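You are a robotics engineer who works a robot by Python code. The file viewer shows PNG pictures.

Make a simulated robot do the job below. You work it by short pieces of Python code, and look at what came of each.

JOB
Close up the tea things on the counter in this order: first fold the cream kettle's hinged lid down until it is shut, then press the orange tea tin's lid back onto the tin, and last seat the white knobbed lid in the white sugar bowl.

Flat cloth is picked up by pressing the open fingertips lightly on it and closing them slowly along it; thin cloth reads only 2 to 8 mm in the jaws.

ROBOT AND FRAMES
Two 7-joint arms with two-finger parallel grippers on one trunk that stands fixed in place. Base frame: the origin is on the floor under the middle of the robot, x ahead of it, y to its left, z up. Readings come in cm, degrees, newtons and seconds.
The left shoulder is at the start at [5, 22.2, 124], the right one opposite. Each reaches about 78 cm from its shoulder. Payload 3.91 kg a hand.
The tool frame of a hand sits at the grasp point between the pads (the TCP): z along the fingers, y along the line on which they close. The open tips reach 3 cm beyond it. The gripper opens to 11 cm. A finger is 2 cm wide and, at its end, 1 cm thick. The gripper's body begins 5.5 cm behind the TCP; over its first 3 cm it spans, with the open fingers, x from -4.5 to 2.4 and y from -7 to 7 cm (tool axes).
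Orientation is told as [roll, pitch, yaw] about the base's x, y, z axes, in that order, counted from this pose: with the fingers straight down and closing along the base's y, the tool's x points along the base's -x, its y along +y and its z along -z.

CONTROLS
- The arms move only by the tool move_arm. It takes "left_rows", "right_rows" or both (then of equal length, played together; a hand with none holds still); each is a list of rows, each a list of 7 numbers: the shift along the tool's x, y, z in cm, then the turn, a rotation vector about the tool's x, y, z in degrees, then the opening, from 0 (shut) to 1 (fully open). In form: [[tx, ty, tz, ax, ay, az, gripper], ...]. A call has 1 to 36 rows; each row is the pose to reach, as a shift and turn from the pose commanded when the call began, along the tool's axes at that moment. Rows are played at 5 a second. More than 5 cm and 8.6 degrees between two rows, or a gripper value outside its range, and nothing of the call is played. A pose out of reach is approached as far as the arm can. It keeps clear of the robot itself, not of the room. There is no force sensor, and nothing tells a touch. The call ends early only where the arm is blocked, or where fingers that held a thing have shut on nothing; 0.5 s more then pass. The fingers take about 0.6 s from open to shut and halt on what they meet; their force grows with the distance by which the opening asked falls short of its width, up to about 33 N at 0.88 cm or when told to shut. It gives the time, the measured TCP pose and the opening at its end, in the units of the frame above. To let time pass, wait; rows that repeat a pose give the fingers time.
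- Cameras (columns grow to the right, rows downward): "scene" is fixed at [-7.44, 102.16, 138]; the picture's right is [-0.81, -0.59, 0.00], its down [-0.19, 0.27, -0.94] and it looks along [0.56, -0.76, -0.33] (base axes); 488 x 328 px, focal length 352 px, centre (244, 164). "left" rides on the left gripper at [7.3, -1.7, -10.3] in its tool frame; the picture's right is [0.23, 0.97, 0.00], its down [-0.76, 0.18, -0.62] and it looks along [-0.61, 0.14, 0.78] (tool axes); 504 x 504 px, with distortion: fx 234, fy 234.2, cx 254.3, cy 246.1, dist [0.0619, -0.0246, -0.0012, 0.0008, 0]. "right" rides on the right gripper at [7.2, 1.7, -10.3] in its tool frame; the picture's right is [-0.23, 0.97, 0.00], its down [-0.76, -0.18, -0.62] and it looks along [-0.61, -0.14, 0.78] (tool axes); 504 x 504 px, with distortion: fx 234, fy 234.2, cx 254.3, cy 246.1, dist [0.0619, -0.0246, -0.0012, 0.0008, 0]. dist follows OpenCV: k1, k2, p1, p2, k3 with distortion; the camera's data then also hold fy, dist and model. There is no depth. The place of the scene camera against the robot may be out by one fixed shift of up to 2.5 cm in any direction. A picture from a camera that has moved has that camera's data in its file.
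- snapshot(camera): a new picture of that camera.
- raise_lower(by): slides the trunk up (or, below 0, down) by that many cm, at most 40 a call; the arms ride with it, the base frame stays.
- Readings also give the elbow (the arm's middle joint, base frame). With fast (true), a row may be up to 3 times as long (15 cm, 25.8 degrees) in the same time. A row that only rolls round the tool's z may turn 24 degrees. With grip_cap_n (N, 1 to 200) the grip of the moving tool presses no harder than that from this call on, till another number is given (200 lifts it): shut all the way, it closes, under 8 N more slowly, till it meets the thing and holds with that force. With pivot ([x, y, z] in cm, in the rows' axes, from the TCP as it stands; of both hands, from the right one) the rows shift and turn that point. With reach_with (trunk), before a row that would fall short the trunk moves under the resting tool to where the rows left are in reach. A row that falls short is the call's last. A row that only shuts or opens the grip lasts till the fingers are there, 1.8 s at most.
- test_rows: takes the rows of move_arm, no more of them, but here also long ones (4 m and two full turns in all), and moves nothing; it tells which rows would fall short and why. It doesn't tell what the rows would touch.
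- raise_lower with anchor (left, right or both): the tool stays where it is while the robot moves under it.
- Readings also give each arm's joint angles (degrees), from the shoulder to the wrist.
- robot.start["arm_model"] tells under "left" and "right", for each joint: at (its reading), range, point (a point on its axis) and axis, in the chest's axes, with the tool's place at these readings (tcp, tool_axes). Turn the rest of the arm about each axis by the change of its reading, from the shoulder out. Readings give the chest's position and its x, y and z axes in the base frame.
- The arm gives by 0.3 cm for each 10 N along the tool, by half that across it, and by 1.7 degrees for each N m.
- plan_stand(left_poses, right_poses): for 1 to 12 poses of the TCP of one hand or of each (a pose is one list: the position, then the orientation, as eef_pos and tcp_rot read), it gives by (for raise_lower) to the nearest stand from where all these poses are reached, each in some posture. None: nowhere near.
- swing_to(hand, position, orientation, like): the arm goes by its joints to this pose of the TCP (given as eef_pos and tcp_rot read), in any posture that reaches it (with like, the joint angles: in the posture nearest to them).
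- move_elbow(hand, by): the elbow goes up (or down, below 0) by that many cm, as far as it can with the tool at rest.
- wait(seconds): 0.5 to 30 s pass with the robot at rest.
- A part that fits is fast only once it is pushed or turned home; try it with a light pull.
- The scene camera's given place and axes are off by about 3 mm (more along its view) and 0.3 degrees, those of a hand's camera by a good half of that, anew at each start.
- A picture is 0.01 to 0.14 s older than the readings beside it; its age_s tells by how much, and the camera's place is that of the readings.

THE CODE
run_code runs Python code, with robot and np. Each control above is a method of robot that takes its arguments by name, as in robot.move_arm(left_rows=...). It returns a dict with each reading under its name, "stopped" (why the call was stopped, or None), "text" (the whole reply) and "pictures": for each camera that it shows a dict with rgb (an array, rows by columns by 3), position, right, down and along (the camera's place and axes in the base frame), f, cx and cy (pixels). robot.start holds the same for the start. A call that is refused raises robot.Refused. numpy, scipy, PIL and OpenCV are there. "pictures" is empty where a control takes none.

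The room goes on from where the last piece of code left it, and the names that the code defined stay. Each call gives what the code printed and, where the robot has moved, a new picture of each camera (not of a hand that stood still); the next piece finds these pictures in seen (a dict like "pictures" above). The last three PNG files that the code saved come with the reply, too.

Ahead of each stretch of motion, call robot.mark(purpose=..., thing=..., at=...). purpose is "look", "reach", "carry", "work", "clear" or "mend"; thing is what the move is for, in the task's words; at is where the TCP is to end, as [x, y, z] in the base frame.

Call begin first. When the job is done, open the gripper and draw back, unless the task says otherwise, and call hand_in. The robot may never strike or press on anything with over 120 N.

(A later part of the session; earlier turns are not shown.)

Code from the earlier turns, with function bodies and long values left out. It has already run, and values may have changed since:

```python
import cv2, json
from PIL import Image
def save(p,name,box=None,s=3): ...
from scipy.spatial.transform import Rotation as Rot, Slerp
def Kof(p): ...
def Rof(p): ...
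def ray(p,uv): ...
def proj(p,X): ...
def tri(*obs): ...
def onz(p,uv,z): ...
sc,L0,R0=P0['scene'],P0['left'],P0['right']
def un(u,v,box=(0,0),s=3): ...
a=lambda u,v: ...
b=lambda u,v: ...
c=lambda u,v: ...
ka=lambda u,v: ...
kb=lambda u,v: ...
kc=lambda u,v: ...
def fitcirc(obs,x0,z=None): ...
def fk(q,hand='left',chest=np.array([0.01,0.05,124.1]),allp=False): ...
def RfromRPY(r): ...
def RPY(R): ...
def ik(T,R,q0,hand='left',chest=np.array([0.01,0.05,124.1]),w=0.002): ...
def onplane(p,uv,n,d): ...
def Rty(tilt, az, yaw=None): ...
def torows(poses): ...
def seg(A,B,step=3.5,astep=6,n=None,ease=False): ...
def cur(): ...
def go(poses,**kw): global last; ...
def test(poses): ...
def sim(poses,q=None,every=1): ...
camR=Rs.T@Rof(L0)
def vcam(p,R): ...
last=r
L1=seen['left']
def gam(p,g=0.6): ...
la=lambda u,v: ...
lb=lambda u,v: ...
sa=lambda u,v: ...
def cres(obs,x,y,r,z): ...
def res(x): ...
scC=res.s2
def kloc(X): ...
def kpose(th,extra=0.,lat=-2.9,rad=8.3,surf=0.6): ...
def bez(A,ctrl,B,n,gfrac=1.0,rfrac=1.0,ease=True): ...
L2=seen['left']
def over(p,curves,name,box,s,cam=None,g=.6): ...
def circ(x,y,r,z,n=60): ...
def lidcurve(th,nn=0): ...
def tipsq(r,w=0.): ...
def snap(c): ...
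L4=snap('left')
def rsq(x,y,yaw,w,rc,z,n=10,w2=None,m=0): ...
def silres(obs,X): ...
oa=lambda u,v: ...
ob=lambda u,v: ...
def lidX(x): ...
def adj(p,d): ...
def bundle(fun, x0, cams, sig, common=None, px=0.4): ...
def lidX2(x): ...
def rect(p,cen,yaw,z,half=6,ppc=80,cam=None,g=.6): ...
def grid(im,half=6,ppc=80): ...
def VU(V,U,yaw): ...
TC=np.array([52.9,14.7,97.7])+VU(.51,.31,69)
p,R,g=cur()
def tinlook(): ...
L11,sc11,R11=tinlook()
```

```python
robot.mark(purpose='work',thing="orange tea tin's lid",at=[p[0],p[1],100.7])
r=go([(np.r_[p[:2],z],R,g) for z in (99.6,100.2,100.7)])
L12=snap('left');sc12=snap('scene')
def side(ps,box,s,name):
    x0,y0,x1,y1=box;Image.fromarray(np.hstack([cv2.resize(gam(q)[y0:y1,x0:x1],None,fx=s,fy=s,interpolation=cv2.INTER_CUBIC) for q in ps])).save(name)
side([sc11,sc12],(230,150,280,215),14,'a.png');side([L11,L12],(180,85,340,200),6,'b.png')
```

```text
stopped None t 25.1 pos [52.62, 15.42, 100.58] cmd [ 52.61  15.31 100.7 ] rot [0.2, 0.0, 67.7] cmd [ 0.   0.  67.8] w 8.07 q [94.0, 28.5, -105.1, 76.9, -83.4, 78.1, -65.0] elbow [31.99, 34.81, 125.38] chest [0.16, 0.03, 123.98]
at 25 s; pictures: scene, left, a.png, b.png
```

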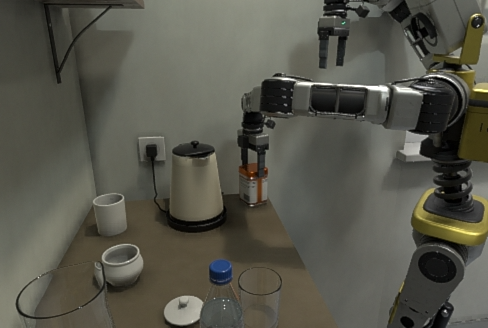

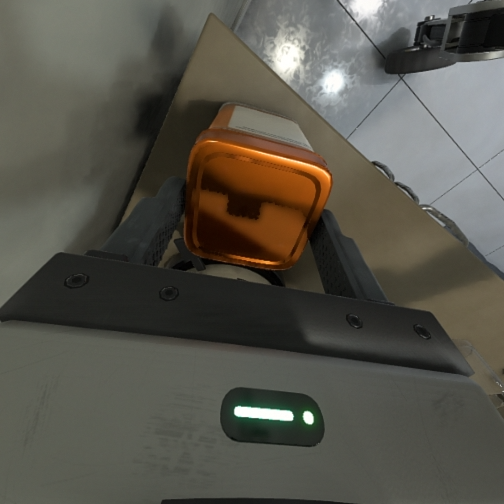

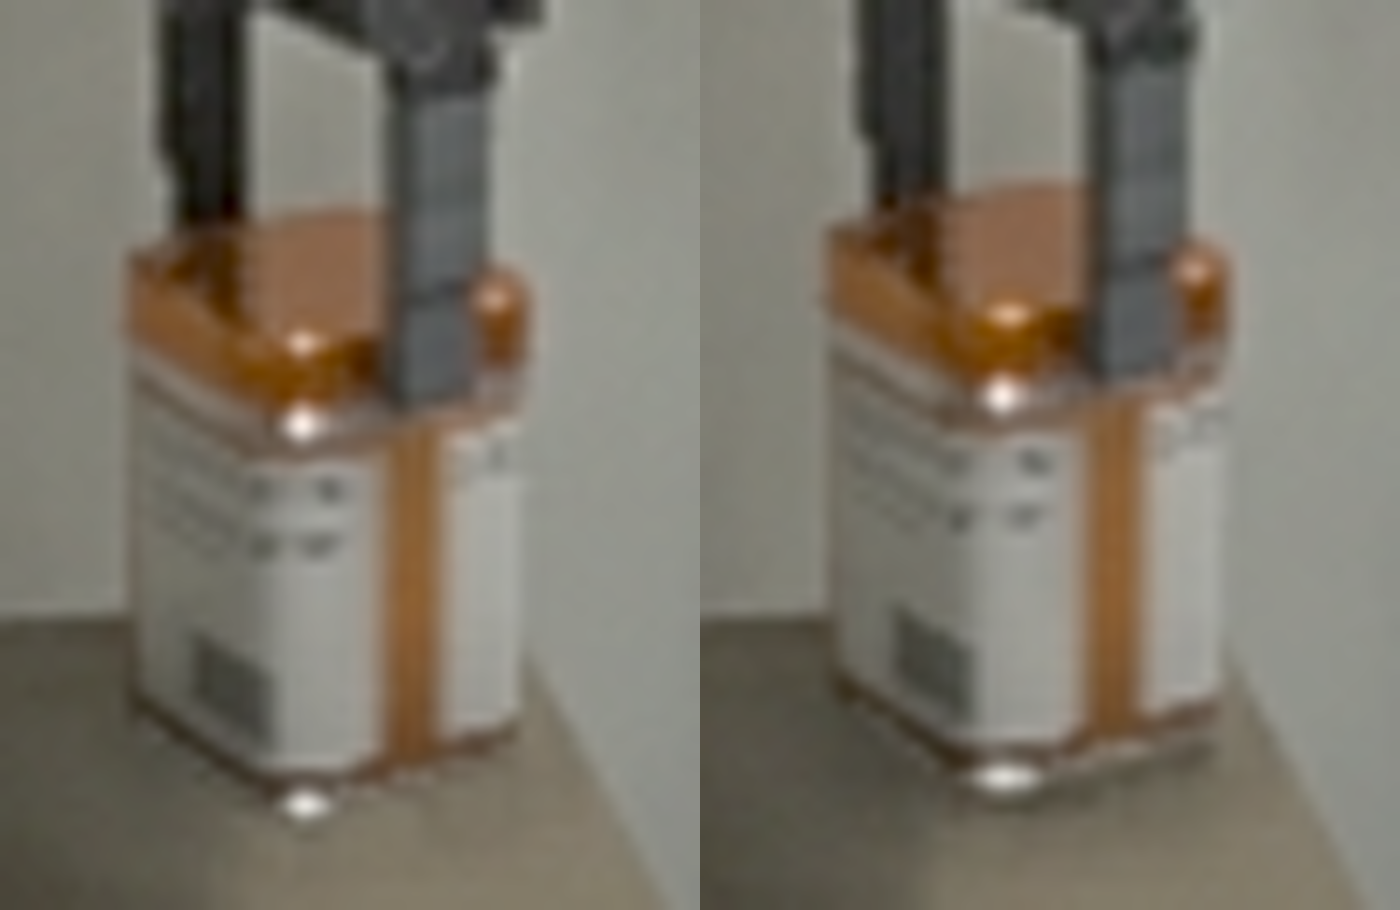

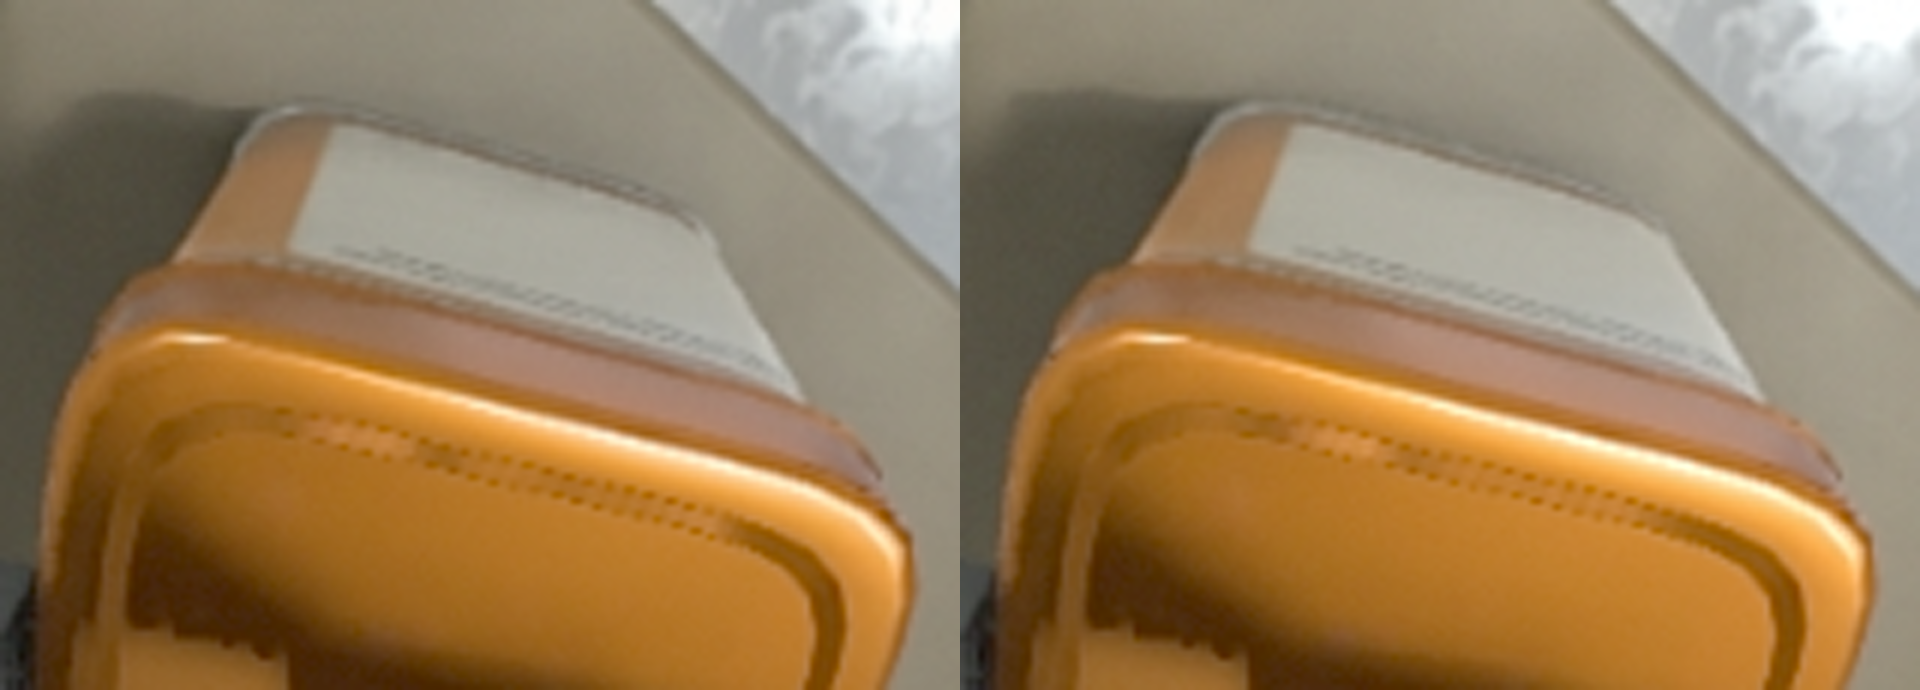

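```python
save(gam(L4,.9),'a.png',(380,245,450,300),s=16)
save(gam(sc12,.9),'b.png',(155,285,215,328),s=18)
save(gam(sc12,.9),'c.png',(90,235,155,295),s=16)
Rw=Rty(30,80);KN=np.array([35.1,64.8,89.5])
Wg=(KN-2.2*Rw[:,2],Rw,.4);Wp=(Wg[0]-3*Rw[:,2]+[0,0,2.5],Rw,.4)
Rb=Rty(30,45);Bg=(np.array([53.6,65.2,95.0])-2.2*Rb[:,2],Rb,0)
upp=(np.r_[p[:2],104.],R,.87)
p1=bez(upp,[[50,17,110],[33,30,108]],Wp,14,ease=False)
p2=seg(Wp,Wg)+seg(Wg,Bg,astep=8)
sim(p1+p2,every=2);test([upp]+p1+p2)
```

```text
[ 50.22  17.16 106.34] [ 101.   34. -104.   86.  -82.   84.  -61.] err 0.00 elb [ 30.  37. 129.]
[ 45.    22.85 107.28] [ 106.   47. -106.  103.  -86.   87.  -55.] err 0.00 elb [ 26.  43. 129.]
[ 40.87  29.43 106.44] [ 108.   60. -110.  114.  -92.   89.  -56.] err 0.00 elb [ 21.  47. 128.]
[ 37.87  36.47 104.8 ] [ 109.   73. -113.  119. -101.   91.  -61.] err 0.00 elb [ 15.  50. 127.]
[ 35.9   43.75 102.7 ] [ 108.   84. -116.  118. -110.   89.  -70.] err 0.00 elb [ 10.  52. 125.]
[ 34.83  51.14 100.34] [ 105.   91. -118.  112. -118.   84.  -78.] err 0.00 elb [  6.  52. 123.]
[34.54 58.55 97.81] [ 103.   93. -120.  101. -123.   74.  -84.] err 0.00 elb [  5.  52. 123.]
[34.78 62.98 93.95] [  98.   89. -125.   90. -124.   63.  -84.] err 0.00 elb [  7.  52. 123.]
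[37.89 63.83 92.32] [  95.   82. -127.   82. -120.   54.  -88.] err 0.00 elb [ 11.  52. 123.]
[43.87 64.07 94.16] [  95.   75. -125.   72. -111.   49. -105.] err 0.00 elb [ 14.  51. 124.]
[49.84 64.3  95.99] [  92.   67. -121.   57.  -98.   45. -128.] err 0.00 elb [ 18.  49. 124.]
[52.82 64.42 96.91] [  89.   61. -117.   47.  -90.   44. -142.] err 0.00 elb [ 21.  48. 123.]
every row is in reach
at 25 s; pictures: scene, a.png, b.png, c.png
```

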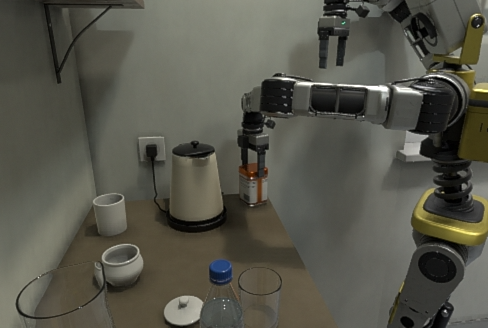

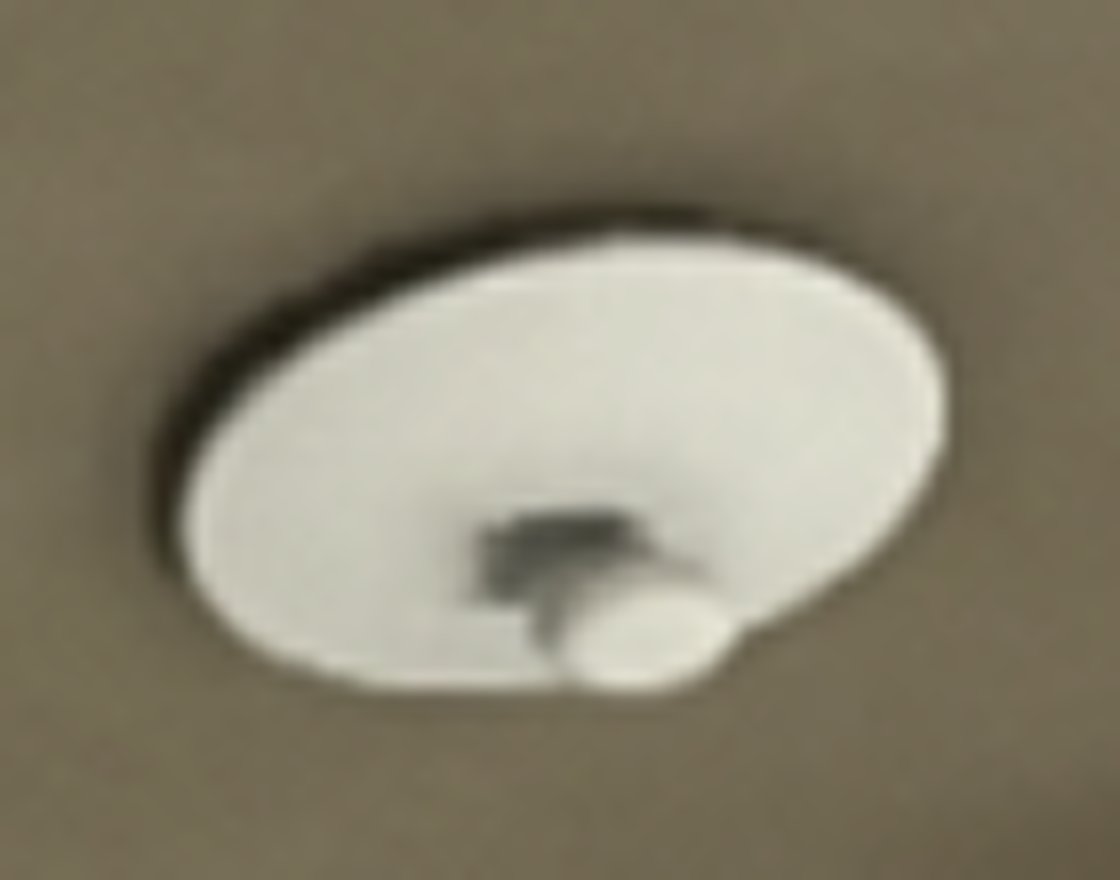

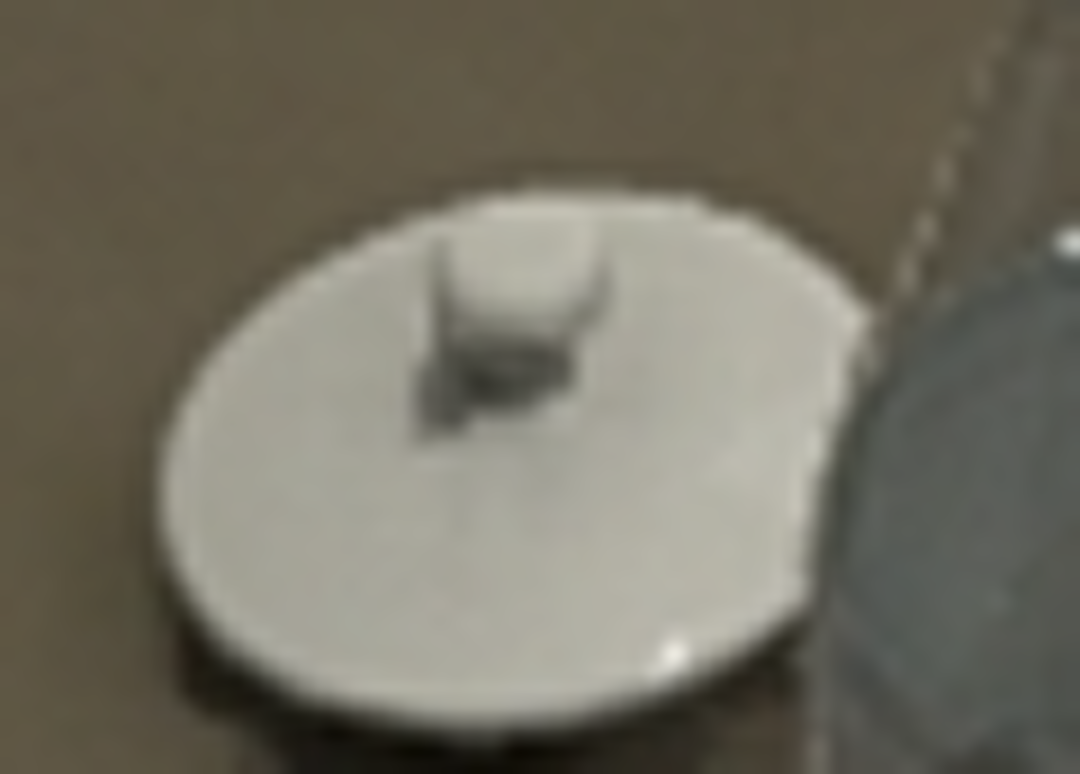

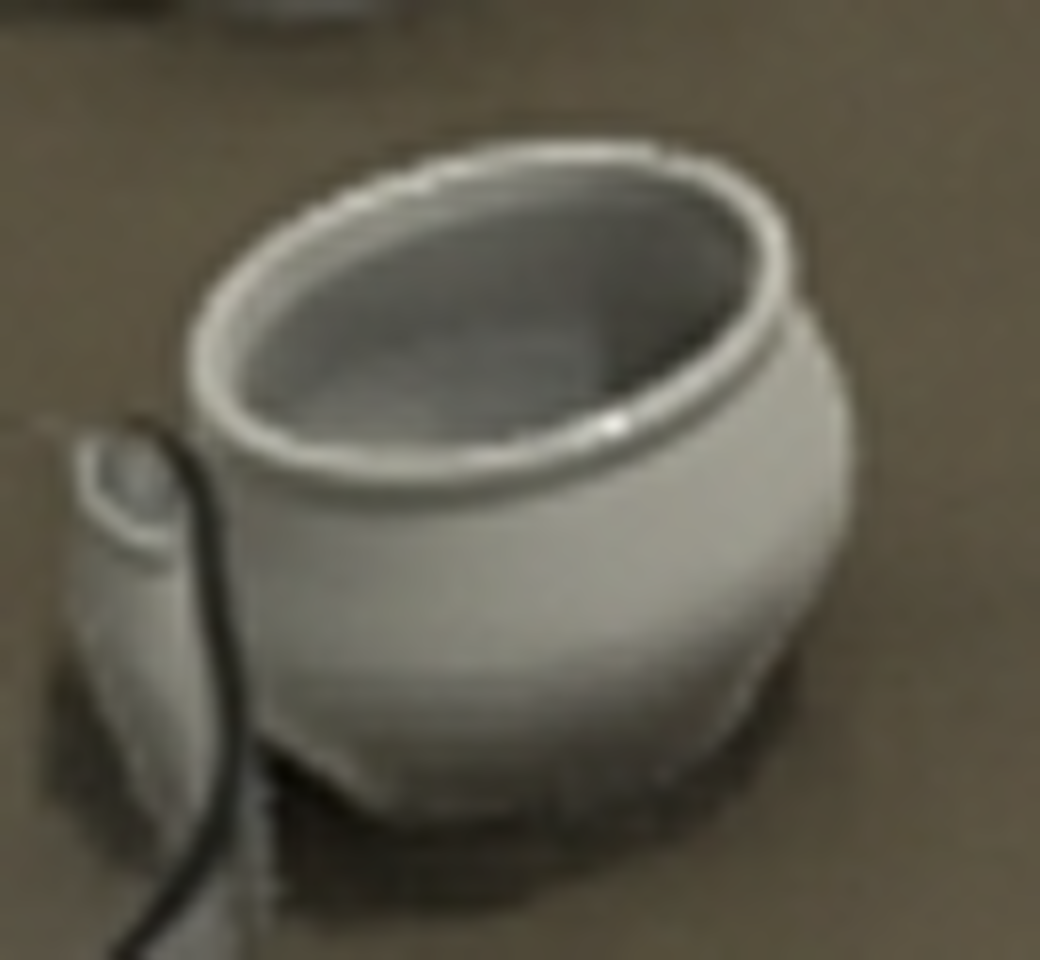

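```python
p,R,g=cur()
robot.mark(purpose='clear',thing="orange tea tin's lid",at=[p[0],p[1],103.5])
r=go([(np.r_[p[:2],100.25],R,g),(np.r_[p[:2],99.95],R,g),(np.r_[p[:2],99.95],R,.9),(np.r_[p[:2],101.3],R,.9),(np.r_[p[:2],103.5],R,.9)])
p1=bez(cur(),[[50,17,110],[33,30,108]],Wp,15,ease=False)
p1=seg(cur(),p1[0],n=2)+p1[1:-1]+seg(p1[-2],Wp,n=2)
if r['stopped'] is None and r['left_grip_width']>9.3:
    robot.mark(purpose='reach',thing="white knobbed lid",at=Wp[0].tolist())
    r=go(p1)
```

```text
stopped None t 26.7 pos [52.54, 15.39, 103.41] cmd [ 52.61  15.31 103.5 ] rot [0.1, 0.0, 67.7] cmd [ 0.   0.  67.8] w 9.9 q [96.9, 29.0, -104.7, 77.7, -81.5, 80.4, -65.0] elbow [31.75, 34.8, 127.24] chest [-0.07, -0.03, 124.3]
stopped None t 30.5 pos [34.36, 62.27, 96.58] cmd [34.65 62.24 96.5 ] rot [0.0, -29.7, 80.1] cmd [  0. -30.  80.] w 4.34 q [96.8, 92.2, -117.4, 94.0, -123.6, 68.4, -86.0] elbow [5.77, 51.81, 122.92] chest [-0.04, 0.04, 124.02]
at 30 s; pictures: scene, left
```

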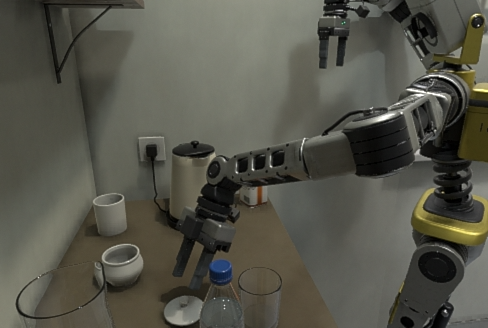

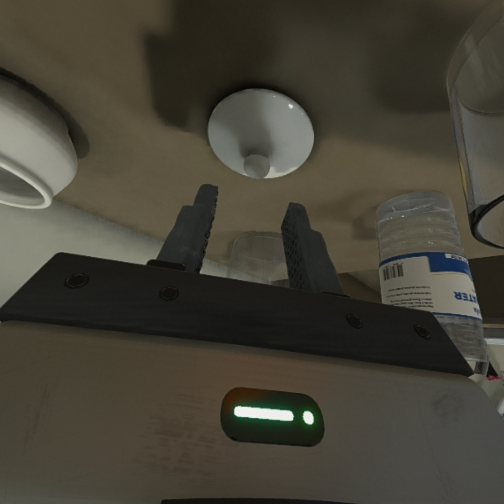

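```python
L13=seen['left'];sc13=seen['scene'];r13=last
print('vs cmd',Wp[1].T@(L13['position']-Wp[0]),Rot.from_matrix(camR.T@Wp[1].T@Rof(L13)).as_rotvec(degrees=True))
save(gam(L13),'a.png',(185,75,335,225),s=8)
save(gam(L13),'b.png',(0,60,100,220),s=7)
save(gam(L0,1.5),'c.png',(345,175,400,230),s=16)
```

```text
vs cmd [  7.19  -1.54 -10.34] [ 0.33  0.09 -0.23]
at 30 s; pictures: a.png, b.png, c.png
```

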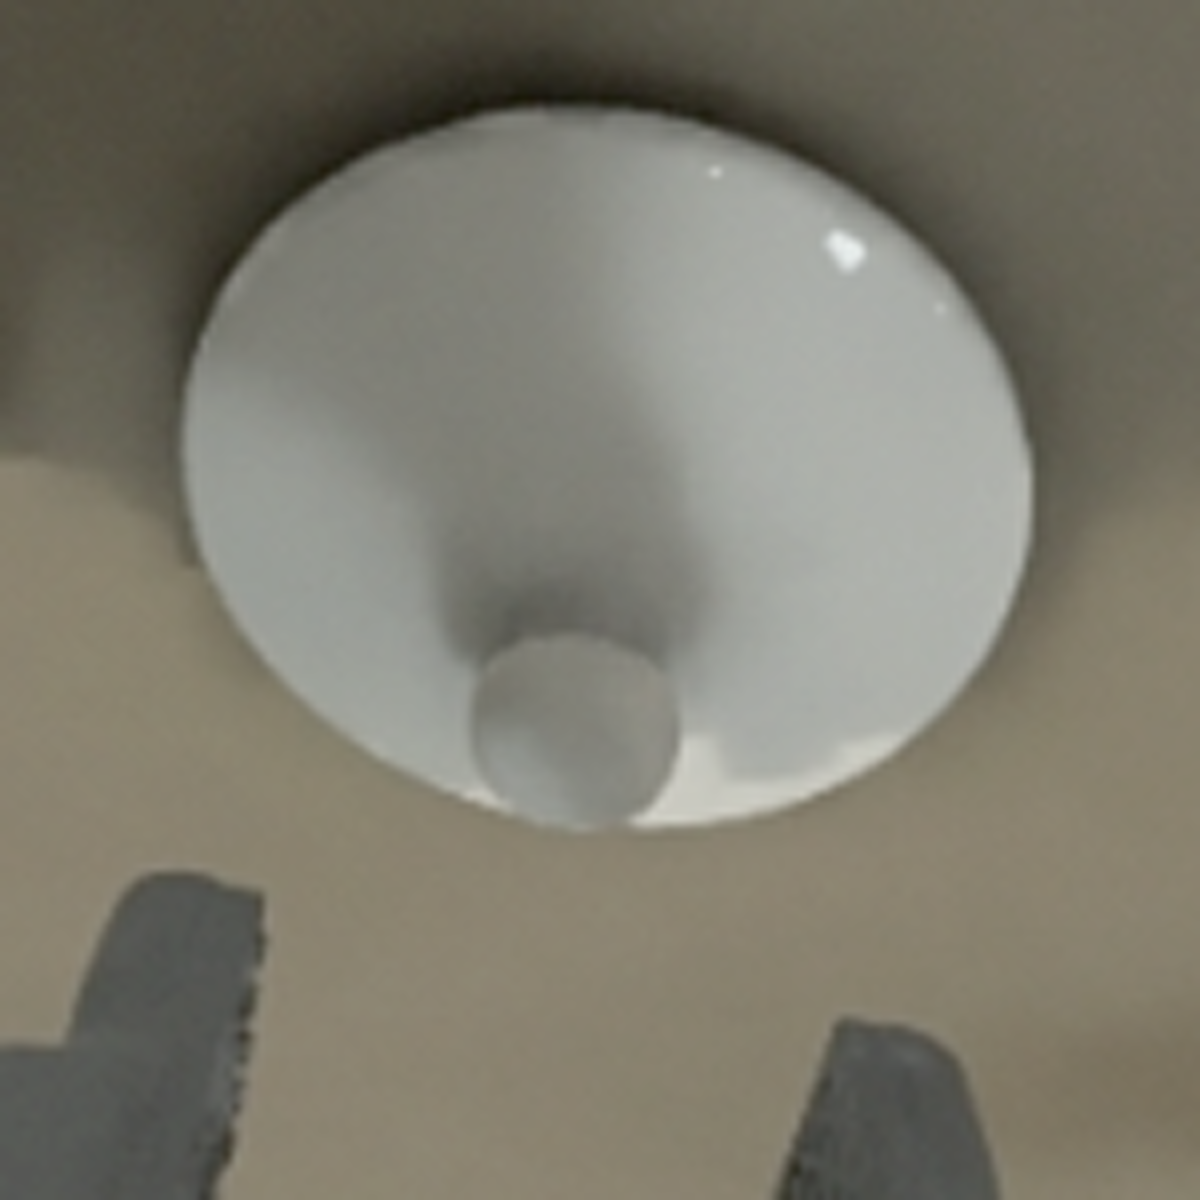

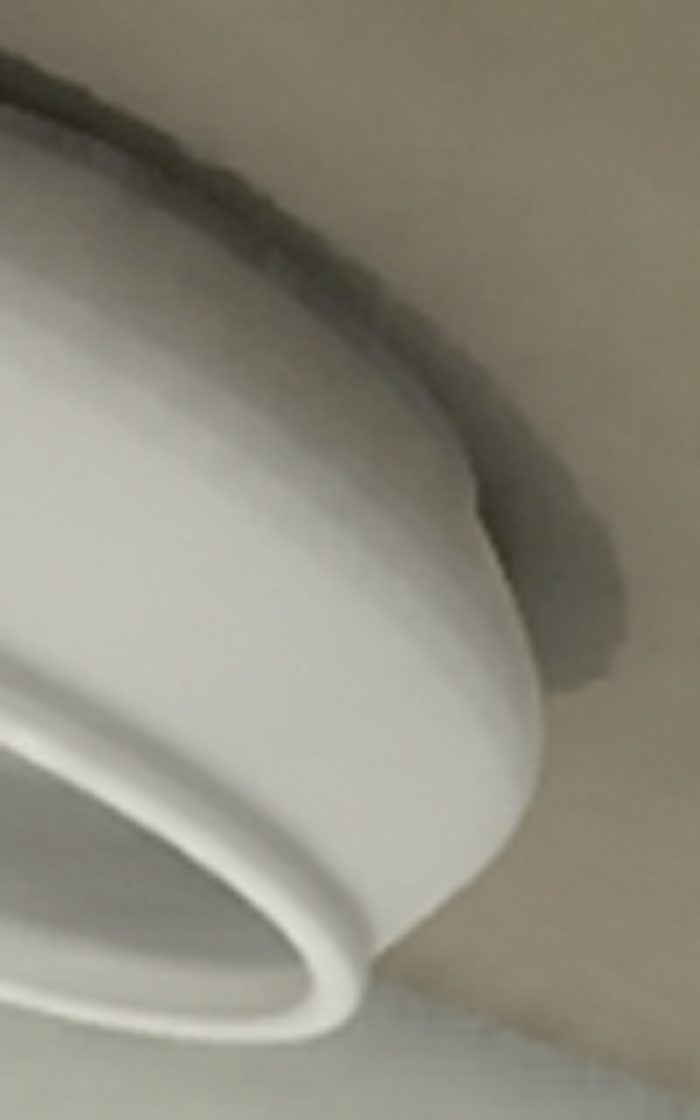

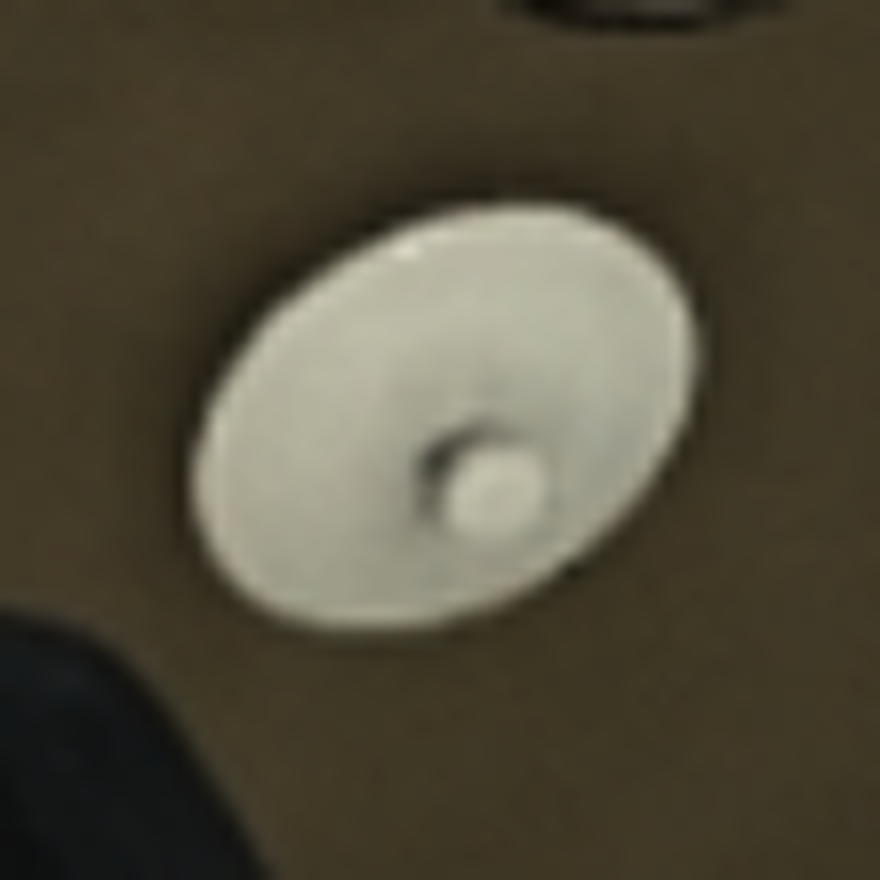

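```python
wa=lambda u,v:(L13,un(u,v,(185,75),8)); wb=lambda u,v:(L13,un(u,v,(0,60),7)); wc=lambda u,v:(L0,un(u,v,(345,175),16)); wd=lambda u,v:(L4,un(u,v,(380,245),16)); we=lambda u,v:(scC,un(u,v,(155,285),18)); wf=lambda u,v:(scC,un(u,v,(90,235),16)); wg=lambda u,v:(L2,un(u,v,(200,100),5))
M=lambda f,L:[f(*x) for x in L]
wrim=M(wa,[(183,440),(225,295),(370,155),(570,103),(790,155),(960,290),(1033,490),(990,660),(890,760),(720,824),(450,795),(300,700),(210,580)])+M(wc,[(192,490),(270,315),(400,235),(530,200),(650,250),(700,360),(640,510),(500,610),(370,632),(240,590)])+M(wd,[(183,525),(260,375),(440,280),(670,233),(860,280),(948,400),(870,555),(440,692),(260,650)])+M(we,[(160,490),(240,335),(400,225),(700,200),(830,280),(720,665),(480,725),(260,675)])+M(lb,[(983,350),(1050,245),(1180,178),(1030,418),(1130,438)])
wkn=[wa(575,730),wc(495,492),wd(635,625),we(522,268)]
brim=M(lb,[(148,650),(190,585),(320,548),(420,570),(460,625),(410,700),(290,733),(190,705)])+M(wf,[(207,370),(270,262),(420,183),(580,152),(720,175),(775,260),(720,365),(612,428),(440,465),(280,448)])+M(wb,[(10,735),(150,815),(270,900),(332,990),(280,1030),(150,1025),(10,998)])+M(wg,[(968,955),(1000,918),(1070,910),(1160,935),(1207,985),(1170,1018),(1090,1025),(1010,1000)])
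def fun(x,f):
    r=cres(f(wrim),*x[:4])
    for p_,uv in f(wkn): r+=list(proj(p_,[x[0],x[1],x[4]])[0]-uv)
    return r+cres(f(brim),*x[5:9])
out=bundle(fun,[35.1,64.8,4,87.5,89.5,53.6,65.1,3.75,93],[L0,L1,L2,L4,L13,scC],[(.07,.12)]*5+[(.5,.25)],[1]*5+[0])
for o in out[:4]: print(o.round(2))
WL=out[0][:5];BW=out[0][5:]
KN=np.array([WL[0],WL[1],WL[4]])
print('knob dia',np.linalg.norm(onplane(*wa(470,720),L13['along'],L13['along']@KN)-onplane(*wa(681,735),L13['along'],L13['along']@KN)))
camT=np.array([7.22,-1.67,-10.28]);tc=vcam(np.zeros(3),np.eye(3))
for uv,y in [((264,893),-2.17),((840,1018),2.17)]: print(onplane(tc,wa(*uv)[1],[1,0,0],.95))
a1=onplane(tc,wa(264,893)[1],[0,0,1],2.8);a2=onplane(tc,wa(840,1018)[1],[0,0,1],2.8);print(a1,a2,a2-a1)
a1=onplane(tc,b(122,697)[1],[0,0,1],2.8);a2=onplane(tc,b(835,852)[1],[0,0,1],2.8);print(a1,a2,a2-a1)
a1=onplane(tc,b(122,820)[1],[0,0,1],2.8);a2=onplane(tc,b(790,945)[1],[0,0,1],2.8);print(a1,a2,a2-a1)
over(sc12,[np.array([[KN[0],KN[1],z] for z in np.arange(87,91.1,.5)]),circ(*WL[:4])],'a.png',(155,285,215,328),18,cam=out[4][id(scC)],g=.9)
over(L4,[np.array([[KN[0],KN[1],z] for z in np.arange(87,91.1,.5)]),circ(*WL[:4])],'b.png',(380,245,450,300),16,cam=out[4][id(L4)],g=.9)
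```

```text
[34.91 64.44  4.   87.64 89.86 53.51 64.75  3.71 93.32]
[0.12 0.14 0.02 0.2  0.2  0.15 0.14 0.02 0.2 ]
[-0.53 -0.83  0.15  1.    0.21 -0.38 -0.7   0.17  0.34  0.32  0.45  0.22  0.2   0.03  0.22 -0.19  0.31 -0.3  -0.03  0.35  0.25 -0.2  -0.18 -0.36
  0.3   0.01  0.37 -0.23 -0.3   0.2  -0.06 -0.03 -0.11 -0.31  0.14  0.34 -0.4   0.18  0.08  0.25 -0.18  0.13 -0.11  0.    0.3   0.18  0.34  0.06
  0.03 -0.04 -0.28 -0.09  0.57  0.59  0.33  0.11  0.26  0.21  0.07  0.24 -0.19  0.2  -0.14 -0.08  0.23  0.39 -0.3   0.11  0.16 -0.01  0.18 -0.03
 -0.07  0.18 -0.01 -0.09 -0.09  0.34 -0.28 -0.49 -0.34 -0.42  0.07 -0.63 -0.22 -0.25]
[[ 0.08 -0.01  0.13  0.22  0.01  0.02]
 [-0.01 -0.    0.    0.01 -0.04 -0.01]
 [ 0.02  0.02  0.01 -0.07  0.03 -0.02]
 [-0.03 -0.03  0.    0.03 -0.08  0.  ]
 [ 0.01  0.01 -0.01 -0.01  0.05  0.  ]
 [ 0.02 -0.    0.02  0.14  0.04  0.04]
 [ 0.07 -0.12  0.54 -0.    0.13  0.09]]
knob dia 1.9319272541103183
[ 0.95 -2.44  2.88]
[0.95 2.05 2.84]
[ 0.99 -2.43  2.8 ] [0.97 2.04 2.8 ] [-0.02  4.47  0.  ]
[ 0.97 -5.68  2.8 ] [0.92 5.31 2.8 ] [-0.05 10.99 -0.  ]
[-1.04 -5.73  2.8 ] [-0.94  5.38  2.8 ] [ 0.1  11.11  0.  ]
at 30 s; pictures: a.png, b.png
```

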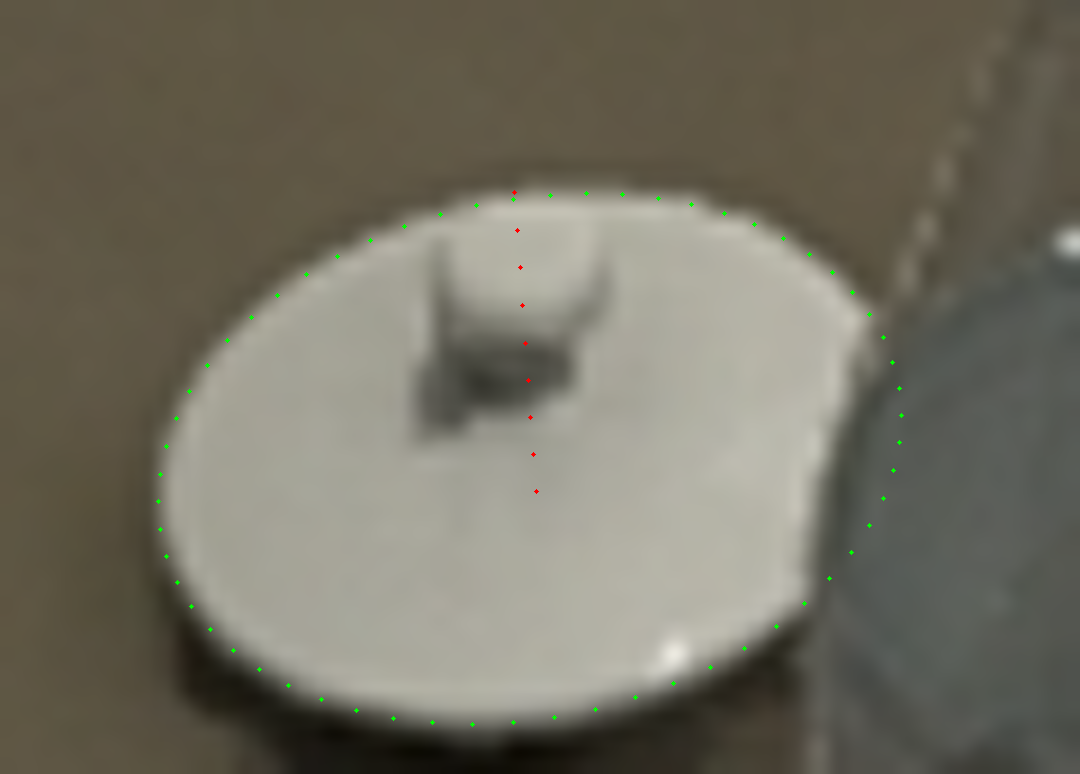

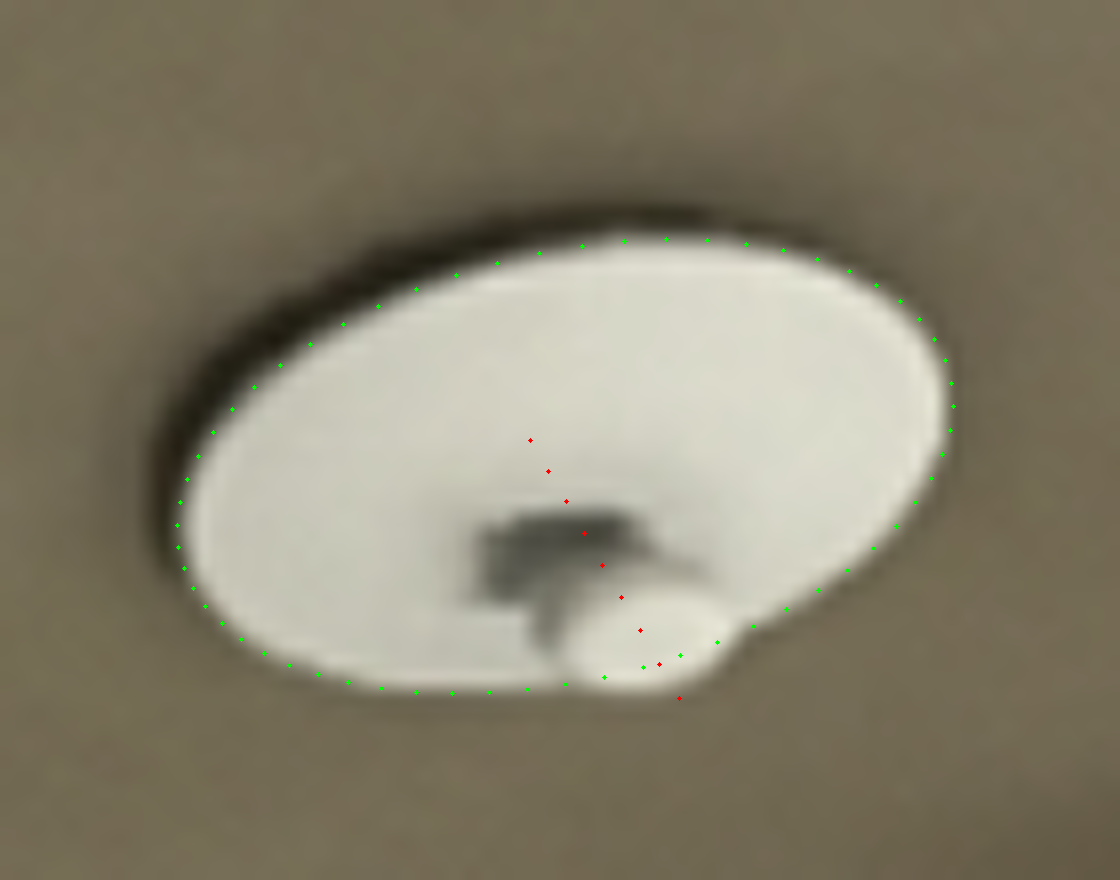

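```python
KN=np.array([34.92,64.48,89.78])
kt=np.array([0.15,-0.08,2.1])
Wg=(KN-Rw@kt,Rw,.33)
robot.mark(purpose='reach',thing="white knobbed lid",at=Wg[0].tolist())
r=go(seg(cur(),Wg,n=4,ease=True)+[(Wg[0],Rw,0.0)],grip_cap_n=18)
L14=snap('left');sc14=snap('scene');r14=last
save(gam(L14),'a.png',(160,90,350,280),s=6)
save(gam(sc14),'b.png',(145,260,225,328),s=14)
```

```text
stopped None t 32.7 pos [34.66, 63.45, 91.85] cmd [34.68 63.59 91.67] rot [-0.1, -30.4, 80.3] cmd [  0. -30.  80.] w 1.88 q [90.3, 86.8, -121.2, 86.8, -123.6, 58.5, -81.5] elbow [8.36, 52.07, 123.13] chest [-0.06, -0.06, 123.97]
at 33 s; pictures: scene, left, a.png, b.png
```

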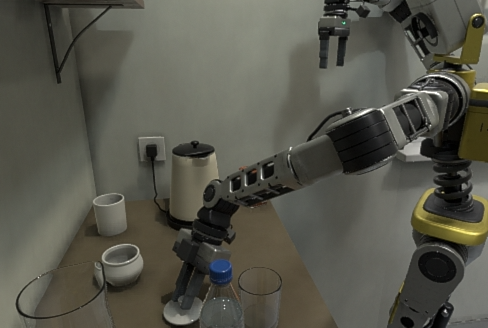

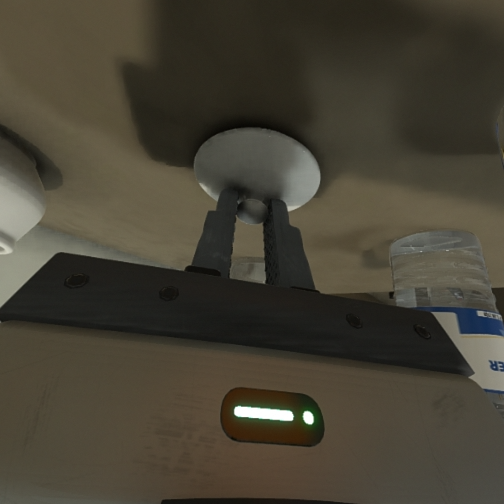

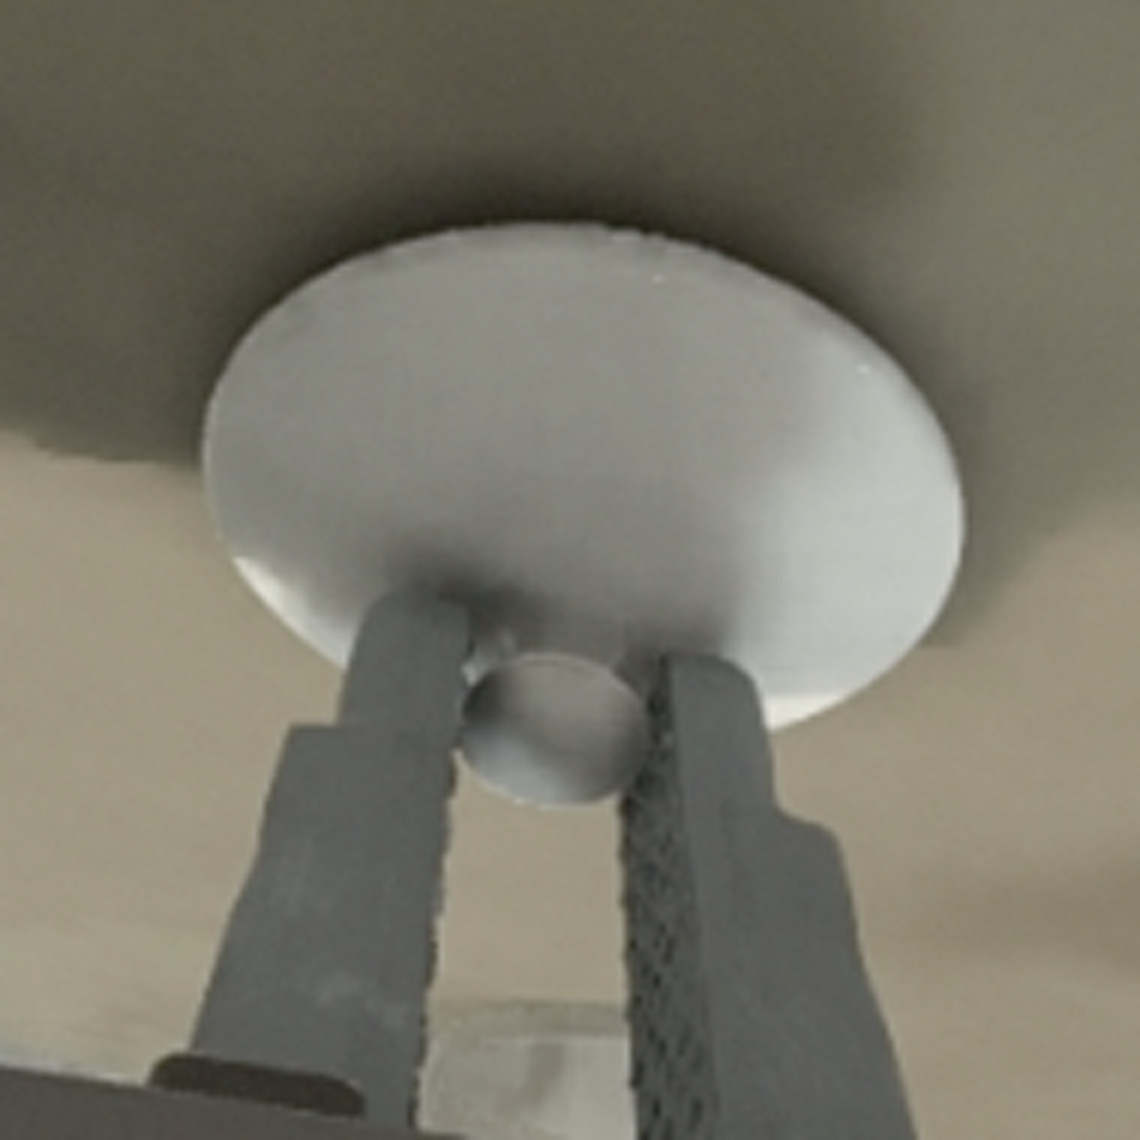

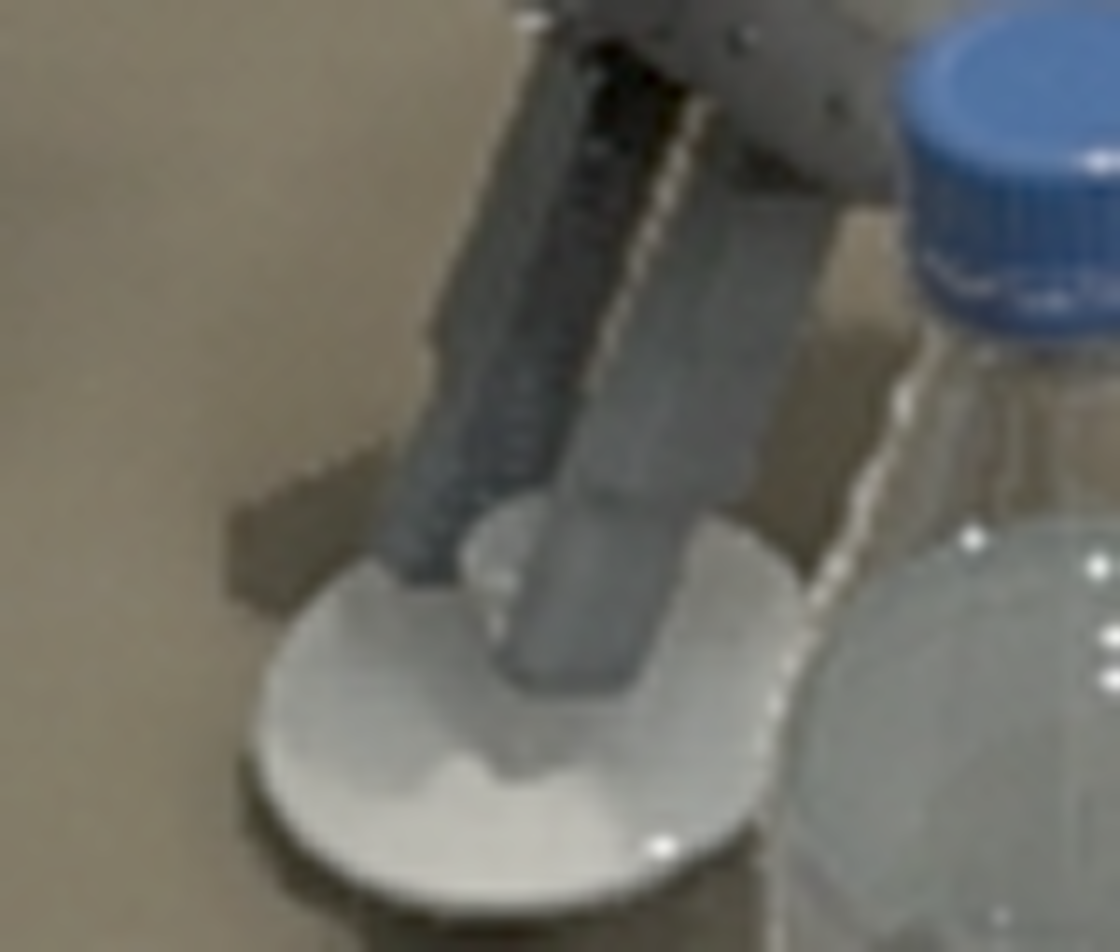

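```python
kt=np.array([0.15,0,2.1])
Rb=Rty(30,48)
Bh=(np.array([BW[0],BW[1],KN[2]+9.0])-Rb@kt,Rb,0.)
p,R,g=cur()
up=[(p+[0,0,.8],R,g),(p+[0,0,2.3],R,g)]
p1=bez(up[-1],[p+[.5,0,9],Bh[0]+[-9,0,2.5]],Bh,10,ease=False)
p1=p1[:-1]+seg(p1[-2],Bh,n=2)
for x in p1: print(x[0]+x[1]@kt)
test(up+p1)
robot.mark(purpose='carry',thing="white knobbed lid",at=(Bh[0]-[0,0,3.1]).tolist())
r=go(up+p1)
L15=snap('left');sc15=snap('scene');r15=last
save(gam(L15),'a.png',(160,70,350,260),s=6)
save(gam(sc15,.9),'b.png',(85,210,160,295),s=14)
```

```text
[35.38 64.5  94.22]
[36.56 64.54 96.11]
[38.25 64.59 97.57]
[40.24 64.65 98.61]
[42.39 64.7  99.27]
[44.61 64.74 99.63]
[46.86 64.77 99.73]
[49.1  64.78 99.61]
[51.32 64.77 99.28]
[52.42 64.76 99.03]
[53.51 64.75 98.78]
every row is in reach
stopped None t 35.7 pos [52.98, 63.9, 100.7] cmd [ 52.9   64.07 100.67] rot [-0.2, -29.8, 48.3] cmd [ -0. -30.  48.] w 1.88 q [91.8, 63.6, -110.9, 51.3, -97.7, 51.9, -136.4] elbow [20.02, 48.14, 123.78] chest [0.09, 0.09, 124.03]
at 36 s; pictures: scene, left, a.png, b.png
```

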